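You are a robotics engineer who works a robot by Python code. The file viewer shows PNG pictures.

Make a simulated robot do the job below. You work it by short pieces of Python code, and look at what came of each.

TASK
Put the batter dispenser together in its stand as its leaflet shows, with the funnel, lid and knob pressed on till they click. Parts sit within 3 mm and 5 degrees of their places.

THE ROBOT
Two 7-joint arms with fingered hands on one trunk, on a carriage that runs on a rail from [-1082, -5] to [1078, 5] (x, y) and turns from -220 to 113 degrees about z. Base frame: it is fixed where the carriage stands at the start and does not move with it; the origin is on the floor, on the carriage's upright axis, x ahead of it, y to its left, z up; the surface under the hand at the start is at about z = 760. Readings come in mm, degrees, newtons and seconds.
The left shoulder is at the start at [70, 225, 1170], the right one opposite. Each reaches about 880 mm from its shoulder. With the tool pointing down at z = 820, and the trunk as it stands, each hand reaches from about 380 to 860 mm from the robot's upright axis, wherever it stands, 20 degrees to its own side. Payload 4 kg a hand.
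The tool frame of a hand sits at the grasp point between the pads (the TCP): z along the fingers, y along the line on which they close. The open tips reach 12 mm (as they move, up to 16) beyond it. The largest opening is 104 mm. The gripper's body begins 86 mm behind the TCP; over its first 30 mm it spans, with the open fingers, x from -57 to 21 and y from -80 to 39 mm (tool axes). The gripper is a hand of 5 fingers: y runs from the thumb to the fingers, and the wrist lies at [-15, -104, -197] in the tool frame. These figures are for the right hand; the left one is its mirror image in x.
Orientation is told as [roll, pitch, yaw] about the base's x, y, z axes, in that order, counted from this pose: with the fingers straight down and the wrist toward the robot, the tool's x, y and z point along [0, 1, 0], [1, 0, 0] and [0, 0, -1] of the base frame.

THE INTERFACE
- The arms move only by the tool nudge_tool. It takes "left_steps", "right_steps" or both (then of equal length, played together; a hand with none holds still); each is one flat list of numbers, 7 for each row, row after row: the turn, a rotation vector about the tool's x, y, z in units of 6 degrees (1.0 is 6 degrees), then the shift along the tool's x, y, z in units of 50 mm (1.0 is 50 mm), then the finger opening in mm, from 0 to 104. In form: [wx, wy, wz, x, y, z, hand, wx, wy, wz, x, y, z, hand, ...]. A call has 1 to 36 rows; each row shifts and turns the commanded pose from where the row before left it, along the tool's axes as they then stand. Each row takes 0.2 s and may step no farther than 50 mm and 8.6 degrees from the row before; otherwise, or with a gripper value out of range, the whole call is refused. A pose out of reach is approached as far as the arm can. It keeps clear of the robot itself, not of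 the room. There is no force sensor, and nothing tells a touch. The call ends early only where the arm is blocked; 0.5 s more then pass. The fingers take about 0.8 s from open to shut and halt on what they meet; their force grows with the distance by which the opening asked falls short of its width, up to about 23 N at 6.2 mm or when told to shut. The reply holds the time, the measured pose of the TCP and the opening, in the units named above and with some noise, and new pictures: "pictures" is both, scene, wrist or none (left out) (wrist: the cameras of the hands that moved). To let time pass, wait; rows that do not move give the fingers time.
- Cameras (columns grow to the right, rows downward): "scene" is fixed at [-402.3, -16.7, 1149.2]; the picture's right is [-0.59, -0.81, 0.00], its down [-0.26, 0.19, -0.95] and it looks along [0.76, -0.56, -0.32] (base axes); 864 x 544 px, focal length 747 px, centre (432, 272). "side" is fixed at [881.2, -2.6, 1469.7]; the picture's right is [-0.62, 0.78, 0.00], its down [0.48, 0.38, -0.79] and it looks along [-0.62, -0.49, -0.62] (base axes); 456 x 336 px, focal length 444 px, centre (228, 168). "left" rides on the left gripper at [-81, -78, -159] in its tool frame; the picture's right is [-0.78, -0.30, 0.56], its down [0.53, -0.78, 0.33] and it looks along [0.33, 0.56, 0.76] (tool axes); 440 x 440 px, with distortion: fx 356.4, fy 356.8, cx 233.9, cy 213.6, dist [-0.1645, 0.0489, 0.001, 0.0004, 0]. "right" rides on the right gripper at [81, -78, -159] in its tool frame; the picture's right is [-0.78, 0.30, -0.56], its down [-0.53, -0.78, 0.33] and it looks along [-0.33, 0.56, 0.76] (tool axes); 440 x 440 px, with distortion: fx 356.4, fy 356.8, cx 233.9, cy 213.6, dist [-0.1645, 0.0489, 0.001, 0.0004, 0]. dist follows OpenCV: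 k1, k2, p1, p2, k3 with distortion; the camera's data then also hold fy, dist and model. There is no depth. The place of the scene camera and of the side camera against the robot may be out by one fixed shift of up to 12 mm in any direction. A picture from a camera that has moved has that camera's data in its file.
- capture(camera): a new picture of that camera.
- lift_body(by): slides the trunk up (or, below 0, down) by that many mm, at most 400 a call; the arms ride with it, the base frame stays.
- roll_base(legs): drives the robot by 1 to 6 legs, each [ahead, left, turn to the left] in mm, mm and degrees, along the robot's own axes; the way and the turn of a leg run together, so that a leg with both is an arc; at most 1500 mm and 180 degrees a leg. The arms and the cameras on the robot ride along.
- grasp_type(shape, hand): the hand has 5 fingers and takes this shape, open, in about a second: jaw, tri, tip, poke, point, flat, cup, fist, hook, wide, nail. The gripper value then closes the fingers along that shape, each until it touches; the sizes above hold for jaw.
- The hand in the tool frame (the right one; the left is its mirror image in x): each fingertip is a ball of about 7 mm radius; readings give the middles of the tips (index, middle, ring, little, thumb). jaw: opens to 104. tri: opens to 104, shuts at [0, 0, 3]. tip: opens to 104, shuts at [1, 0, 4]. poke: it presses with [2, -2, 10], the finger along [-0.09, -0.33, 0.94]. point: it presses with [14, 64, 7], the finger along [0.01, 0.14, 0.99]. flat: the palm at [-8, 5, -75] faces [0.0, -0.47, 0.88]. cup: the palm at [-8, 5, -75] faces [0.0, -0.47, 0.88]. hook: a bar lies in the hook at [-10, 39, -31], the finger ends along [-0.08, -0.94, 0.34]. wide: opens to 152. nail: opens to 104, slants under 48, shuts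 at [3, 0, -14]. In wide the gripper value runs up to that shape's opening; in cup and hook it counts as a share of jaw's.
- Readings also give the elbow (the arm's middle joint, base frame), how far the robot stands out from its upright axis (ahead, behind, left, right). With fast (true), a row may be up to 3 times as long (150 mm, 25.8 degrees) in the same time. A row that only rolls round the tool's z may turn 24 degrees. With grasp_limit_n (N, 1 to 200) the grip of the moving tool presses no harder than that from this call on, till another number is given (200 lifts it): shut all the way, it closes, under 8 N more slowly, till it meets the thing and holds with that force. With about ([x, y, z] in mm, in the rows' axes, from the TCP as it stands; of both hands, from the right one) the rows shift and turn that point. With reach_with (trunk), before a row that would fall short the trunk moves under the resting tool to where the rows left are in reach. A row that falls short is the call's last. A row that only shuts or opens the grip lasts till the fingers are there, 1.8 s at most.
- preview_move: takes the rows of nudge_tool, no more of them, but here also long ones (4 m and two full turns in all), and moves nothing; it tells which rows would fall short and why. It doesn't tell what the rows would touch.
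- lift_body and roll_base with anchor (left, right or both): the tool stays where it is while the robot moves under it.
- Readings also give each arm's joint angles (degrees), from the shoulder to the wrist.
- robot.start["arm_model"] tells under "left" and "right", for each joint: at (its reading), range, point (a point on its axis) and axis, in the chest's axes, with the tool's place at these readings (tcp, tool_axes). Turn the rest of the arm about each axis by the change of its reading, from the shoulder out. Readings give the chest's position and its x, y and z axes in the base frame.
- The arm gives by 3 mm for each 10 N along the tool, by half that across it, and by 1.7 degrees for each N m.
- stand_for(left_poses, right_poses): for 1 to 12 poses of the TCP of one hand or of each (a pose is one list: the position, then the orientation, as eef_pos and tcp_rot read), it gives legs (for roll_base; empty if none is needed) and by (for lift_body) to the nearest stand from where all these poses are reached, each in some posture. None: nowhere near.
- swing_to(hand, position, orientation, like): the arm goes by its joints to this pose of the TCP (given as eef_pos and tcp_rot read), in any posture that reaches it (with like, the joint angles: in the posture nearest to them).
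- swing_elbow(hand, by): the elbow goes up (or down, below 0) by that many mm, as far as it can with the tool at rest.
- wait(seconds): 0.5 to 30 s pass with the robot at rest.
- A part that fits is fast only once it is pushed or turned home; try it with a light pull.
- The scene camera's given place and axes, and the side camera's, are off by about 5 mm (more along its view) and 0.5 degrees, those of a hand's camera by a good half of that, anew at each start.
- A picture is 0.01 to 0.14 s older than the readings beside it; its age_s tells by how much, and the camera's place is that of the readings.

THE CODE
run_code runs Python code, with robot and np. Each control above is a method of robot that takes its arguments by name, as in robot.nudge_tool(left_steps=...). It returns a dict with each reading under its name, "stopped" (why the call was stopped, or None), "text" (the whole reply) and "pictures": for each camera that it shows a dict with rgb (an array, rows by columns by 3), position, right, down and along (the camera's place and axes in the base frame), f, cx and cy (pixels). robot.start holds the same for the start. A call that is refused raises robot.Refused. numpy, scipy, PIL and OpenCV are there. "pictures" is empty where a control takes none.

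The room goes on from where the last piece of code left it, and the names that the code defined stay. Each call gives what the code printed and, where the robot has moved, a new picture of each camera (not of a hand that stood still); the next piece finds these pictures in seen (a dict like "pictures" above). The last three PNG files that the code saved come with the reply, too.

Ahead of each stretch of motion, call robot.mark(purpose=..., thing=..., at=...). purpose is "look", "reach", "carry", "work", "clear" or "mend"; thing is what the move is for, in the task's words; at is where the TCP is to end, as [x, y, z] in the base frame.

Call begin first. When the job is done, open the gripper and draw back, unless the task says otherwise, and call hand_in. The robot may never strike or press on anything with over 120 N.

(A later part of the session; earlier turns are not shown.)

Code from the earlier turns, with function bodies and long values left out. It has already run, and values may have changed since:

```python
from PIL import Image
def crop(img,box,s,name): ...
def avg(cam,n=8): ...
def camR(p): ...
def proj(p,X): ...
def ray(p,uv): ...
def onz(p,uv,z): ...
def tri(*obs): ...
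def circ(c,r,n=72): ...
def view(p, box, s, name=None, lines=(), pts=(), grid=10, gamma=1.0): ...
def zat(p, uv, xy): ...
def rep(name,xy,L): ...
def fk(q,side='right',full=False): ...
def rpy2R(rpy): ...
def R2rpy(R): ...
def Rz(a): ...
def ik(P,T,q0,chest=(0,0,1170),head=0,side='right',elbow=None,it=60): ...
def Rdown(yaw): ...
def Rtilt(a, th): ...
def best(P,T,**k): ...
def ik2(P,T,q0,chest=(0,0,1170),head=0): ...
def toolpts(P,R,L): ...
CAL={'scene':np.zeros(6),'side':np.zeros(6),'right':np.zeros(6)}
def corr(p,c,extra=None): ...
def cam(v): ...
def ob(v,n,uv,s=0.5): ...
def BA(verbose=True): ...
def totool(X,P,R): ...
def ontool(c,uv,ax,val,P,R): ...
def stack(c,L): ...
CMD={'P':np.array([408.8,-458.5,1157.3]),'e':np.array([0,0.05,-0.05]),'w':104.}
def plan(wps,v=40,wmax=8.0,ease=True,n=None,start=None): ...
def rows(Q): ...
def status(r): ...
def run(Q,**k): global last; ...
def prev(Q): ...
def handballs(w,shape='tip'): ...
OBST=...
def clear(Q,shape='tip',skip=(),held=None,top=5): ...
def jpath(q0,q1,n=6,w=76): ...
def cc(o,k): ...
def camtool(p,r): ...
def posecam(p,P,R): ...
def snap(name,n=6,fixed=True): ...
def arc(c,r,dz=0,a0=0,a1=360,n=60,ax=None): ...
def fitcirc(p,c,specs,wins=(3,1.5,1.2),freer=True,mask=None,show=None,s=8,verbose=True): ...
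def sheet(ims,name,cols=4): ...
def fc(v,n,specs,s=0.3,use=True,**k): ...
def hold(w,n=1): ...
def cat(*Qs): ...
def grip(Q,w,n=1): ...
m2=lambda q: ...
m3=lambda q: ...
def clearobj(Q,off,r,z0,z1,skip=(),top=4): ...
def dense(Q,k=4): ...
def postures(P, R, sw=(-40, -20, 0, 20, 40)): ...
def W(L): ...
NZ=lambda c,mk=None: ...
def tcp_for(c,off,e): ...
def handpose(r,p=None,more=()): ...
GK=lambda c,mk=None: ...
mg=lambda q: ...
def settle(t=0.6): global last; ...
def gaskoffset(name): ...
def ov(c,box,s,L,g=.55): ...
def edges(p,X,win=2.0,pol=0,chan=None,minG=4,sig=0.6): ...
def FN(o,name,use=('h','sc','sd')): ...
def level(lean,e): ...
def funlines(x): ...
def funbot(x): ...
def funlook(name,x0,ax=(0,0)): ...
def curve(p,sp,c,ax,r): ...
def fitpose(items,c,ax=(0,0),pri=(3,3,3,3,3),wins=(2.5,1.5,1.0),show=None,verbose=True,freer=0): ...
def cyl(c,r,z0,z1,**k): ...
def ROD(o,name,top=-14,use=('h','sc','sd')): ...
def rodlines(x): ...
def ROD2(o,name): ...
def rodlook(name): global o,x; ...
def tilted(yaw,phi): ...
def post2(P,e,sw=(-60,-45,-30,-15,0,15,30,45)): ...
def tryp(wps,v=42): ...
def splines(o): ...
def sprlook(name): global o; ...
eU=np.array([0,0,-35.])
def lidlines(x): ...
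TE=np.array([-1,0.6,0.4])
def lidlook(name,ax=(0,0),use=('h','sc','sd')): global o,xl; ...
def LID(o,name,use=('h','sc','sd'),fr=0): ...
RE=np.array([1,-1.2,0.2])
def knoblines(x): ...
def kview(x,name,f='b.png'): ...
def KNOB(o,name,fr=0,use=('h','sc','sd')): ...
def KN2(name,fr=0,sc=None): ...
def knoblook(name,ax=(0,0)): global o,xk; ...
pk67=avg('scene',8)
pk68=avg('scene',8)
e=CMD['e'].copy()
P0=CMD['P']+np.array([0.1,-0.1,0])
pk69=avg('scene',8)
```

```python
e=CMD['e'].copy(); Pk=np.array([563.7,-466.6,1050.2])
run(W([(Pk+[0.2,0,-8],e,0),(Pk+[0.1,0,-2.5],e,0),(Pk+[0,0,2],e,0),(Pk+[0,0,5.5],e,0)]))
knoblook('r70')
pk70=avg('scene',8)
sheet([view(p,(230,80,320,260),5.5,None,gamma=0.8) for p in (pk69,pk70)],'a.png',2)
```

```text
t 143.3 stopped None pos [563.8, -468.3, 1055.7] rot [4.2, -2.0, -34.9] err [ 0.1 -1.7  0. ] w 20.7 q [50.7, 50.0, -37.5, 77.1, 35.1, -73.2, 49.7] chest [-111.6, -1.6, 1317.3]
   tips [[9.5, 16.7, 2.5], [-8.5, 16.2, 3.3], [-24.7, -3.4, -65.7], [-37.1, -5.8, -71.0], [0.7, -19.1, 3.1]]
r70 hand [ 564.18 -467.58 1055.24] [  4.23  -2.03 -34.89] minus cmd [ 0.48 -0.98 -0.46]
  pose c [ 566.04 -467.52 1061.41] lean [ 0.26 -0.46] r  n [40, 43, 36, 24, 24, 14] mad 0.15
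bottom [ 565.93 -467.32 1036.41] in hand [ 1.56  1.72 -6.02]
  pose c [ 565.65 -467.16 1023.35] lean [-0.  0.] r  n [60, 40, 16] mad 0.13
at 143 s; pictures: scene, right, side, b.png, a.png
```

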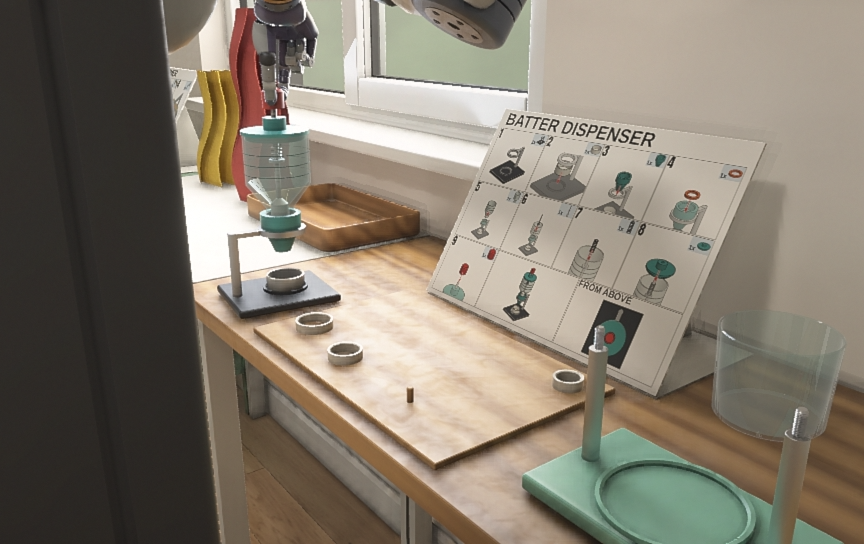

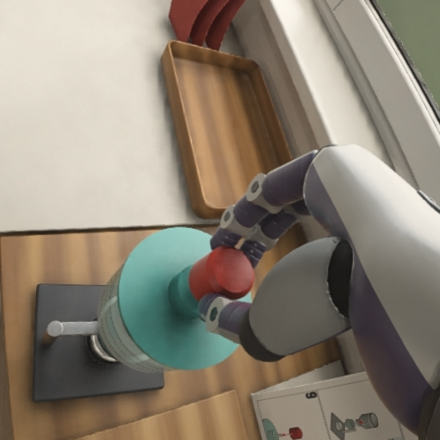

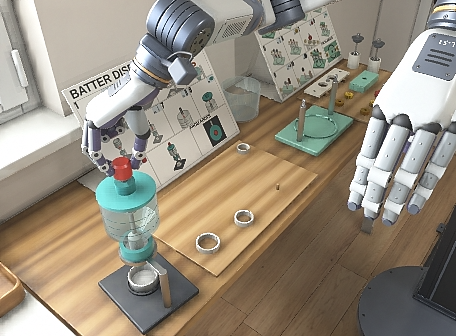

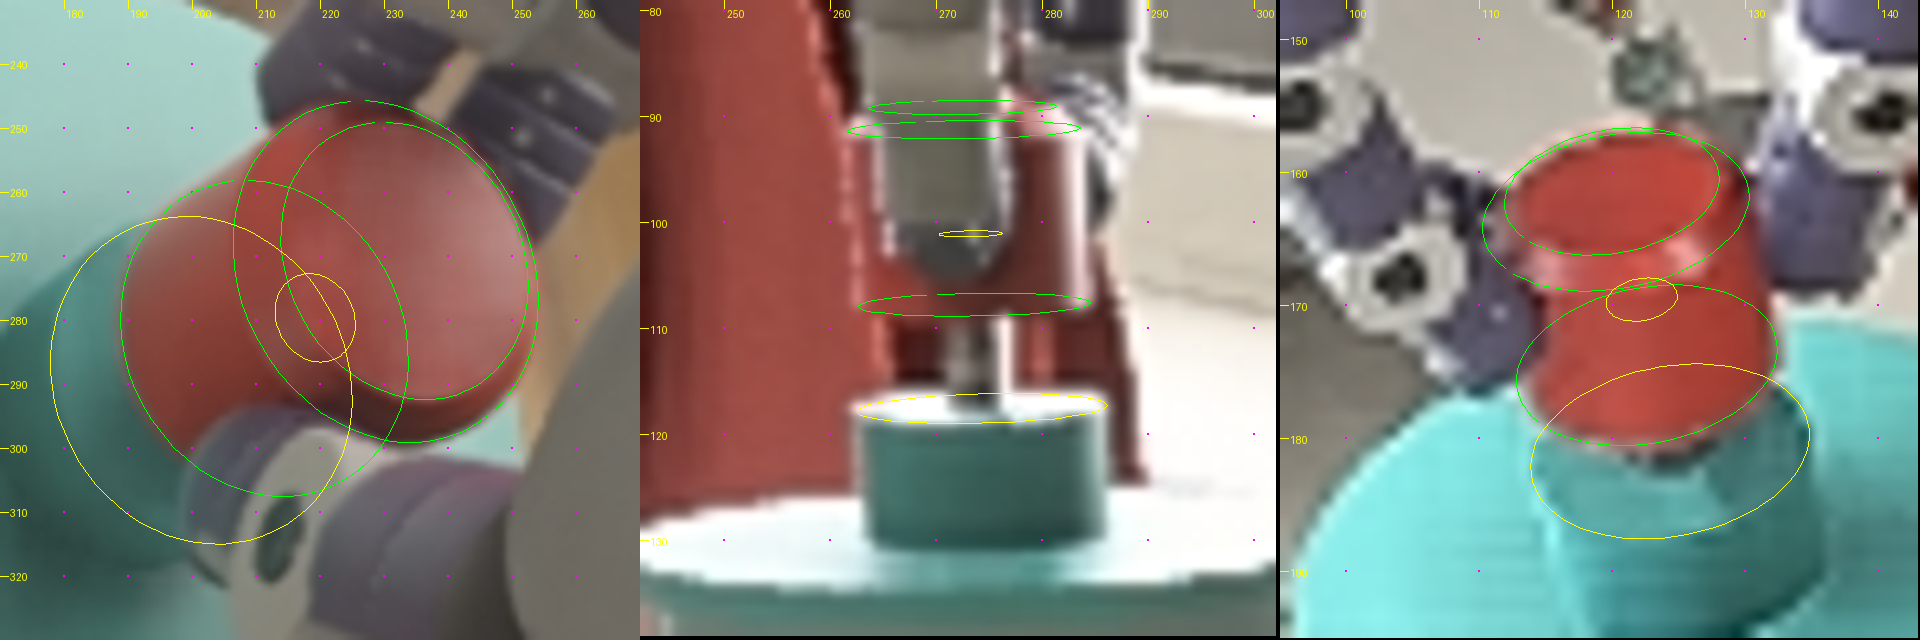

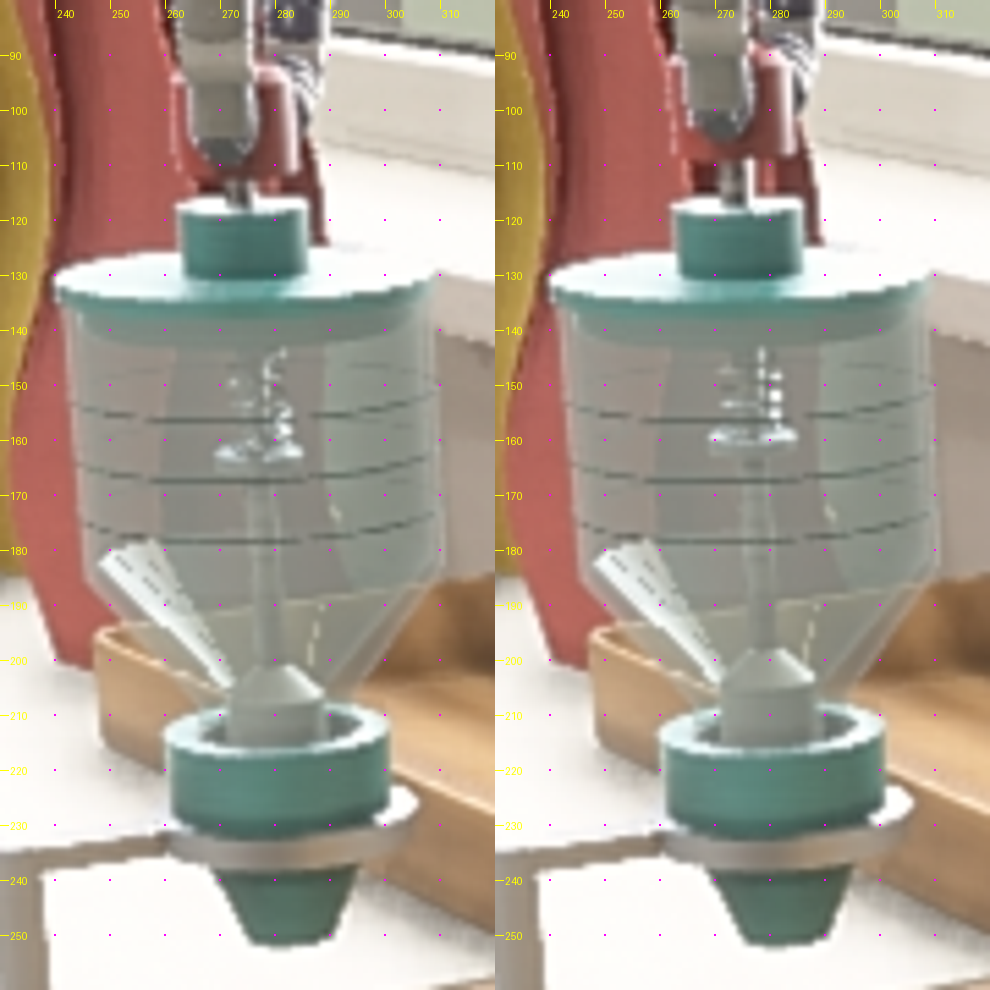

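```python
e=CMD['e'].copy(); Ps=np.array([563.5,-466.2,1050.4])
OBST['rod']=(565.4,-467,15,1000,1057)
Q1=W([(Ps+[0,0,2.8],e,0),(Ps+[0,0,0.6],e,0),(Ps,e,0)])
Q2=cat(W([(Ps,e,34),(Ps+[0,0,0.5],e,46)]),plan([(Ps+[0,0,28],e,52),(Ps+[-30,8,58],eU,60),((440,-420,1125),eU,70)],v=35,start=dict(P=Ps+[0,0,.5],e=e,w=46.)))
pv=prev(cat(Q1,Q2)); assert 'every row' in pv['text']
clear(dense(cat(Q1,Q2))[20:],'tri'); print(np.round(Q2,1))
robot.mark(purpose='work',thing='knob',at=[float(v) for v in Ps])
run(Q1)
robot.mark(purpose='clear',thing='knob',at=[float(v) for v in Q2[-1][:3]])
run(Q2)
o=snap('r71')
pk71=avg('scene',8); sd71=avg('side',8)
AX=np.array([564.6,-466.8])
LL=stack(AX,[(14.8,1031.5),(11.9,1056.5),(16,1023),(47,1006),(28.8,888.6),(11,961.2)])
sheet([view(corr(pk71,CAL['scene']),(205,80,355,325),4.4,None,gamma=0.85),view(corr(pk71,CAL['scene']),(205,80,355,325),4.4,None,lines=LL,gamma=0.85),view(corr(sd71,CAL['side']),(90,150,205,335),5.6,None,lines=LL,gamma=0.9)],'a.png',3)
```

```text
13 rows: every row is in reach
right fingertips at the last pose, as now bent (base frame): [[460.0, -423.0, 1121.0], [448.0, -437.0, 1120.0], [423.0, -439.0, 1190.0], [414.0, -447.0, 1195.0], [425.0, -409.0, 1121.0]]
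clear [('rod', (5.0, 0)), ('boss', (20.2, 0)), ('funnel', (32.8, 0)), ('fneck', (108.8, 0)), ('nozzle', (150.8, 0))]
[[ 563.5 -466.2 1050.4    4.6   -2.2  -35.1   34. ]
 [ 563.5 -466.2 1050.9    4.6   -2.2  -35.1   46. ]
 [ 563.5 -466.2 1060.9    4.6   -2.2  -35.1   48.1]
 [ 562.9 -466.1 1082.2    4.4   -2.1  -35.1   52.9]
 [ 544.4 -461.3 1102.7    0.9   -0.4  -35.    58.1]
 [ 519.1 -453.5 1113.3    0.     0.   -35.    62.4]
 [ 493.2 -443.6 1119.9    0.     0.   -35.    65.9]
 [ 467.2 -432.5 1123.7    0.     0.   -35.    68.5]
 [ 449.  -424.2 1124.9    0.     0.   -35.    69.6]
 [ 440.  -420.  1125.     0.     0.   -35.    70. ]]
t 144.1 stopped None pos [563.5, -467.7, 1050.3] rot [4.3, -2.3, -34.8] err [ 0.  -1.5 -0.1] w 20.7 q [50.2, 49.9, -37.5, 77.1, 34.8, -72.7, 50.0] chest [-111.5, -1.6, 1317.4]
   tips [[9.5, 16.7, 2.5], [-8.8, 15.7, 2.9], [-24.7, -3.4, -65.7], [-37.1, -5.8, -71.0], [0.7, -19.1, 3.1]]
t 147.6 stopped None pos [440.2, -420.4, 1124.5] rot [-0.2, 0.0, -35.0] err [ 0.2 -0.4 -0.5] w 69.0 q [45.8, 63.9, -33.5, 109.5, 42.9, -94.2, 61.7] chest [-111.0, -1.2, 1318.5]
   tips [[8.9, 41.0, 3.9], [-7.8, 41.0, 4.1], [-25.2, -6.7, -54.3], [-36.3, -8.6, -62.0], [0.1, -43.4, 2.7]]
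r71 hand [ 440.15 -420.44 1125.64] [ -0.21  -0.05 -35.02] minus cmd [ 0.15 -0.44  0.64]
at 148 s; pictures: scene, right, side, a.png
```

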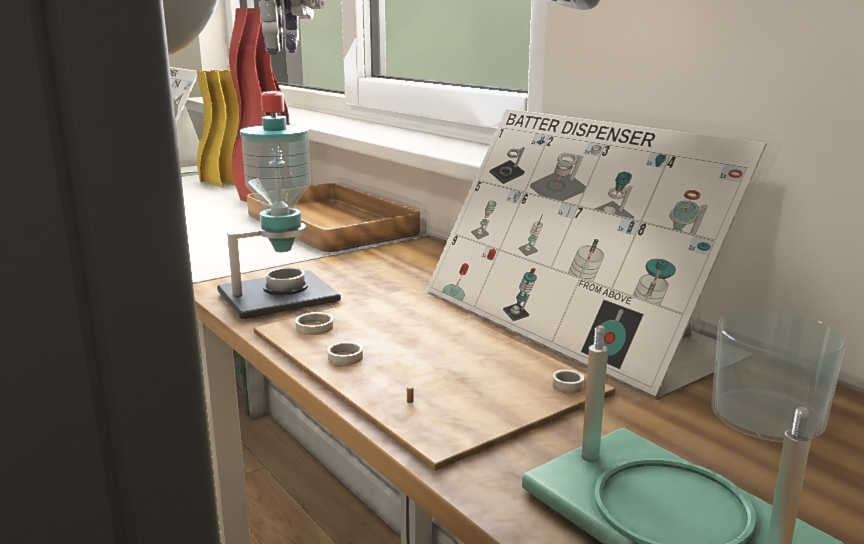

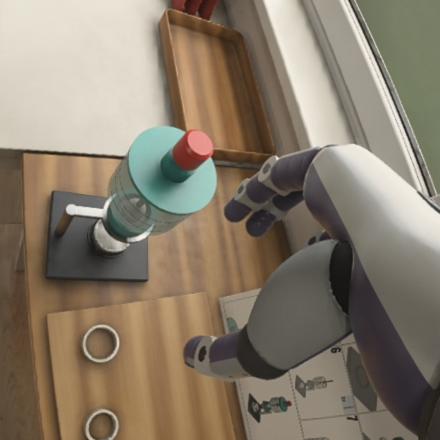

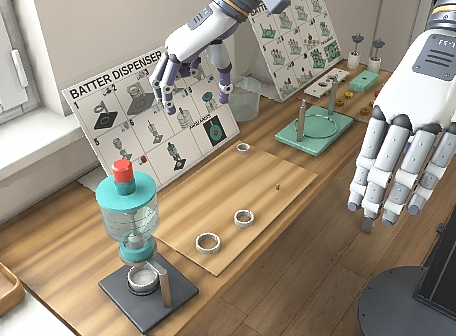

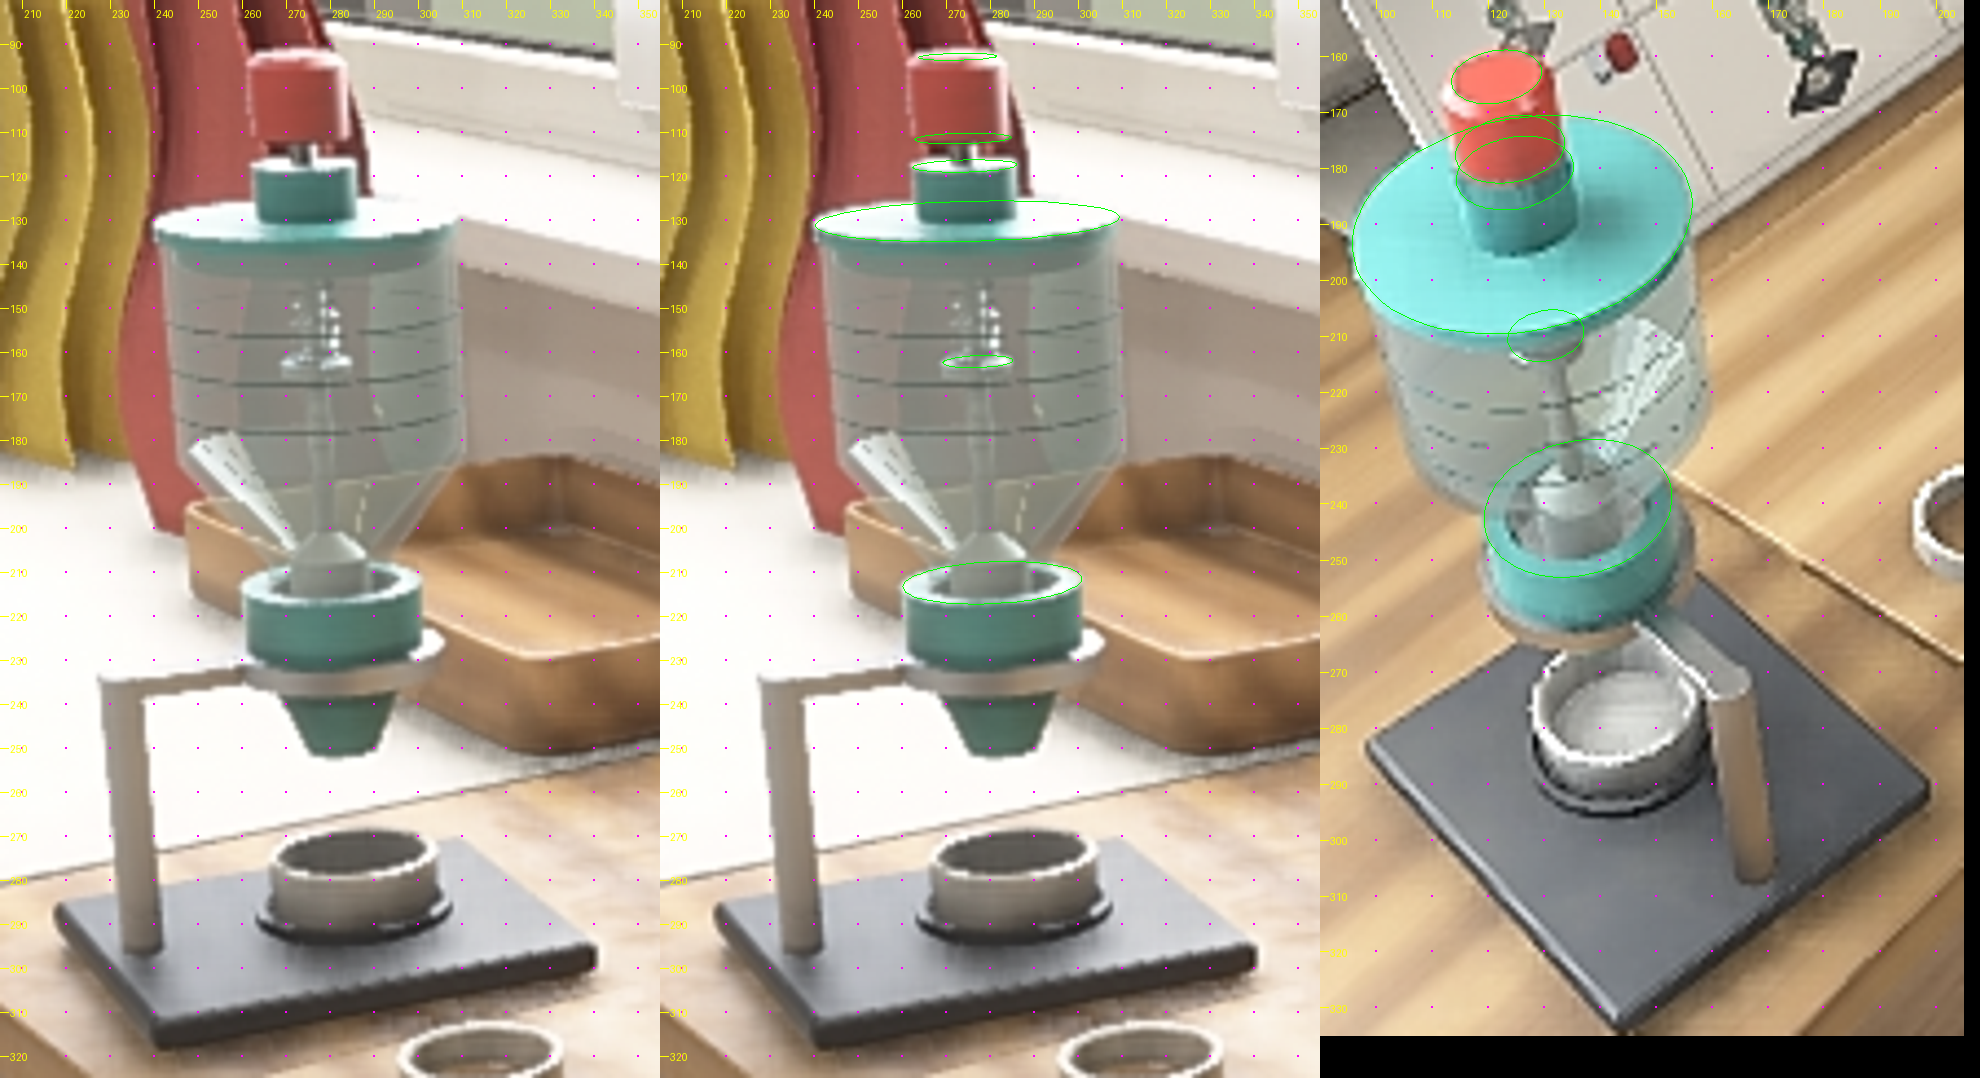

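```python
c=cam('r71'); csc=corr(pk71,CAL['scene']); csd=corr(sd71,CAL['side'])
print('lid'); fitpose([(csd,dict(r=47,dz=-17,a=(255,330),n=24,minG=3,pol=-1,chan=TE,ws=.7)),(csd,dict(r=47,dz=-17,a=(5,200),n=50,minG=3,pol=-1,chan=TE,ws=.6)),(csc,dict(r=47,dz=-17,a=(85,125),n=20,minG=3,ws=.7)),(csc,dict(r=47,dz=-17,a=(182,225),n=20,minG=3,ws=.7))]+cyl(csc,16,-14,-3,minG=2),np.r_[AX,1023],pri=(2,2,2,2,2))
print('knob'); fitpose([(csd,dict(r=14.8,dz=-25,a=(-10,140),n=24,minG=3,chan=RE,pol=-1,ws=.7)),(c,dict(r=14.9,dz=-25,a=(100,220),n=30,minG=2,chan=RE,pol=-1)),(c,dict(r=14.8,dz=-3,a=(-90,60),n=30,minG=2,chan=RE,pol=-1))],np.r_[AX,1056.5],pri=(2,2,2,1,1))
print('nozzle'); fitpose([(csd,dict(r=28.8,dz=0,a=(-10,130),n=30,minG=3,ws=.7)),(csc,dict(r=28.8,dz=0,a=(95,215),n=30,minG=3,ws=.7))]+cyl(csc,28.8,-17,-4,minG=3),np.r_[AX,888.6],pri=(2,2,2,1,1))
s0=robot.start['pictures']['scene']['rgb'].astype(float); s1=pk71['rgb'].astype(float)
d=np.clip(np.abs(s0*s1.mean()/s0.mean()-s1)*2,0,255).astype(np.uint8)
sheet([Image.fromarray(s0.astype(np.uint8)),Image.fromarray(s1.astype(np.uint8)),Image.fromarray(d)],'a.png',2)
```

```text
lid
  pose c [ 565.28 -467.11 1022.87] lean [ 0.34 -0.15] r  n [24, 30, 20, 20, 21, 24] mad 0.13
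knob
  pose c [ 565.31 -465.86 1057.26] lean [-0.96 -0.02] r  n [24, 30, 30] mad 0.10
nozzle
  pose c [ 565.33 -466.56  888.29] lean [-1.19  0.1 ] r  n [27, 30, 24, 22] mad 0.10
at 148 s; pictures: a.png
```

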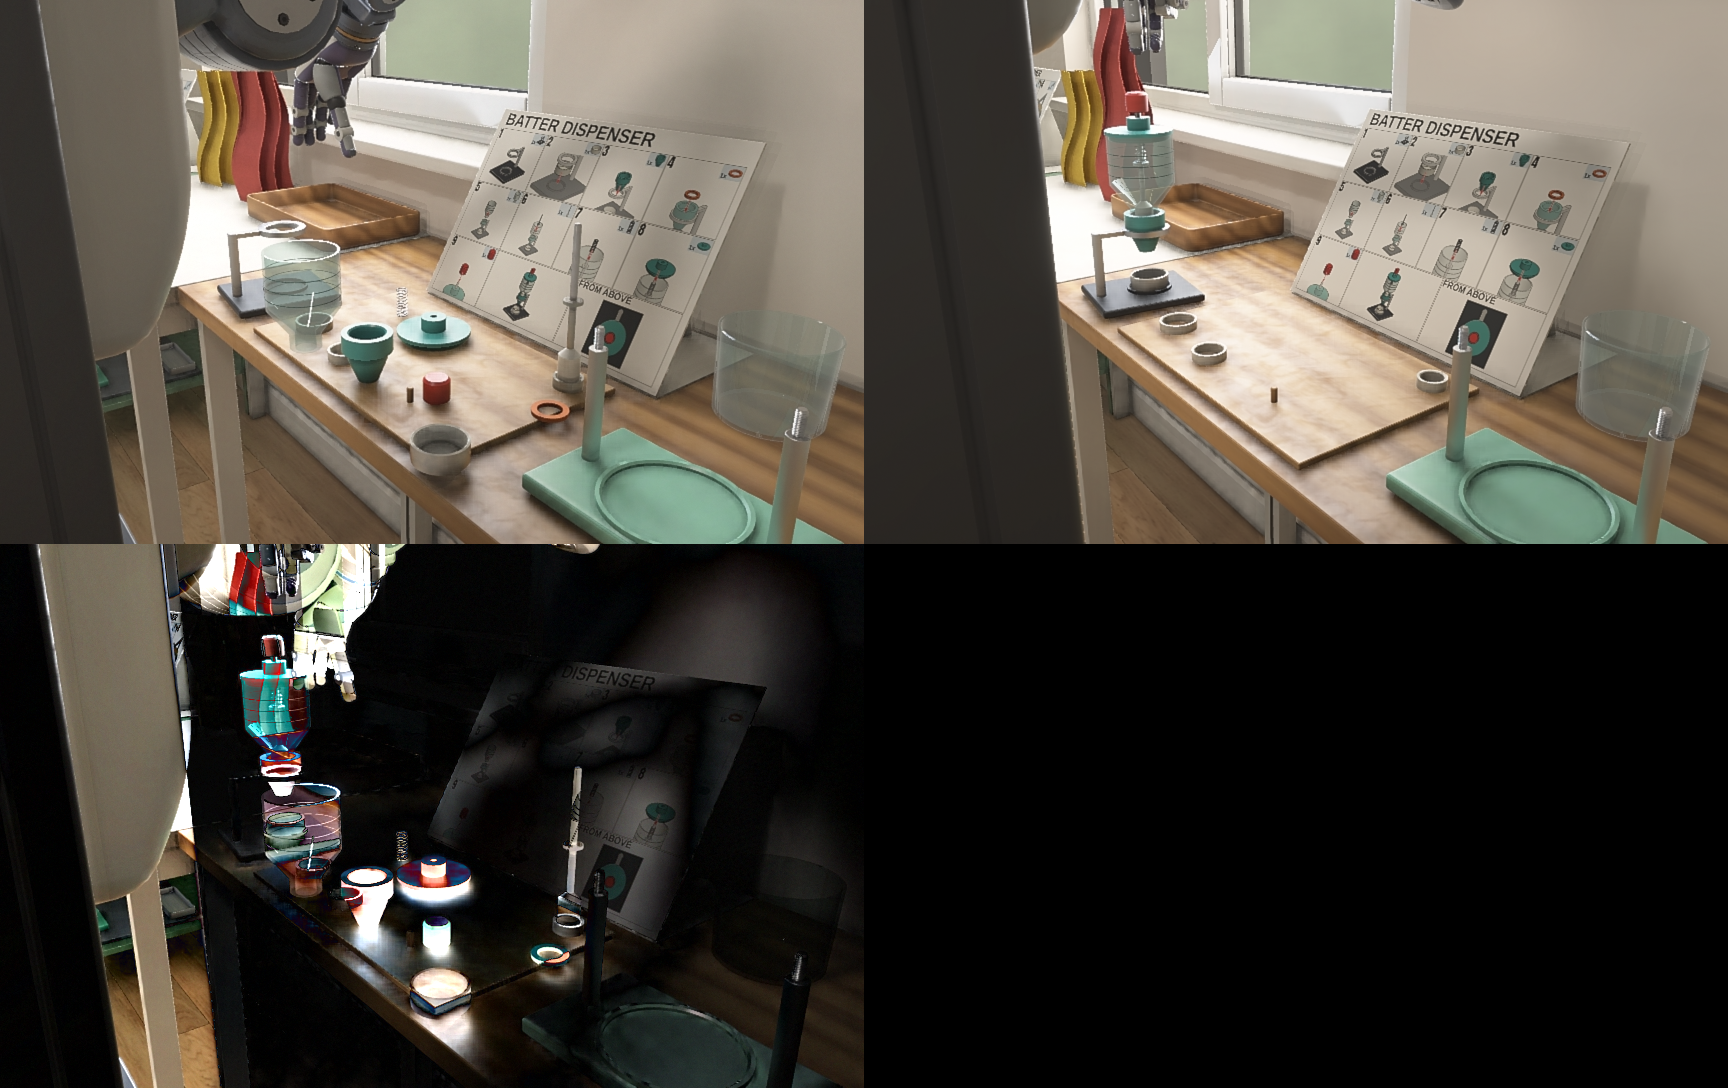

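Request:
hand_in()

```text
Handed in.
```

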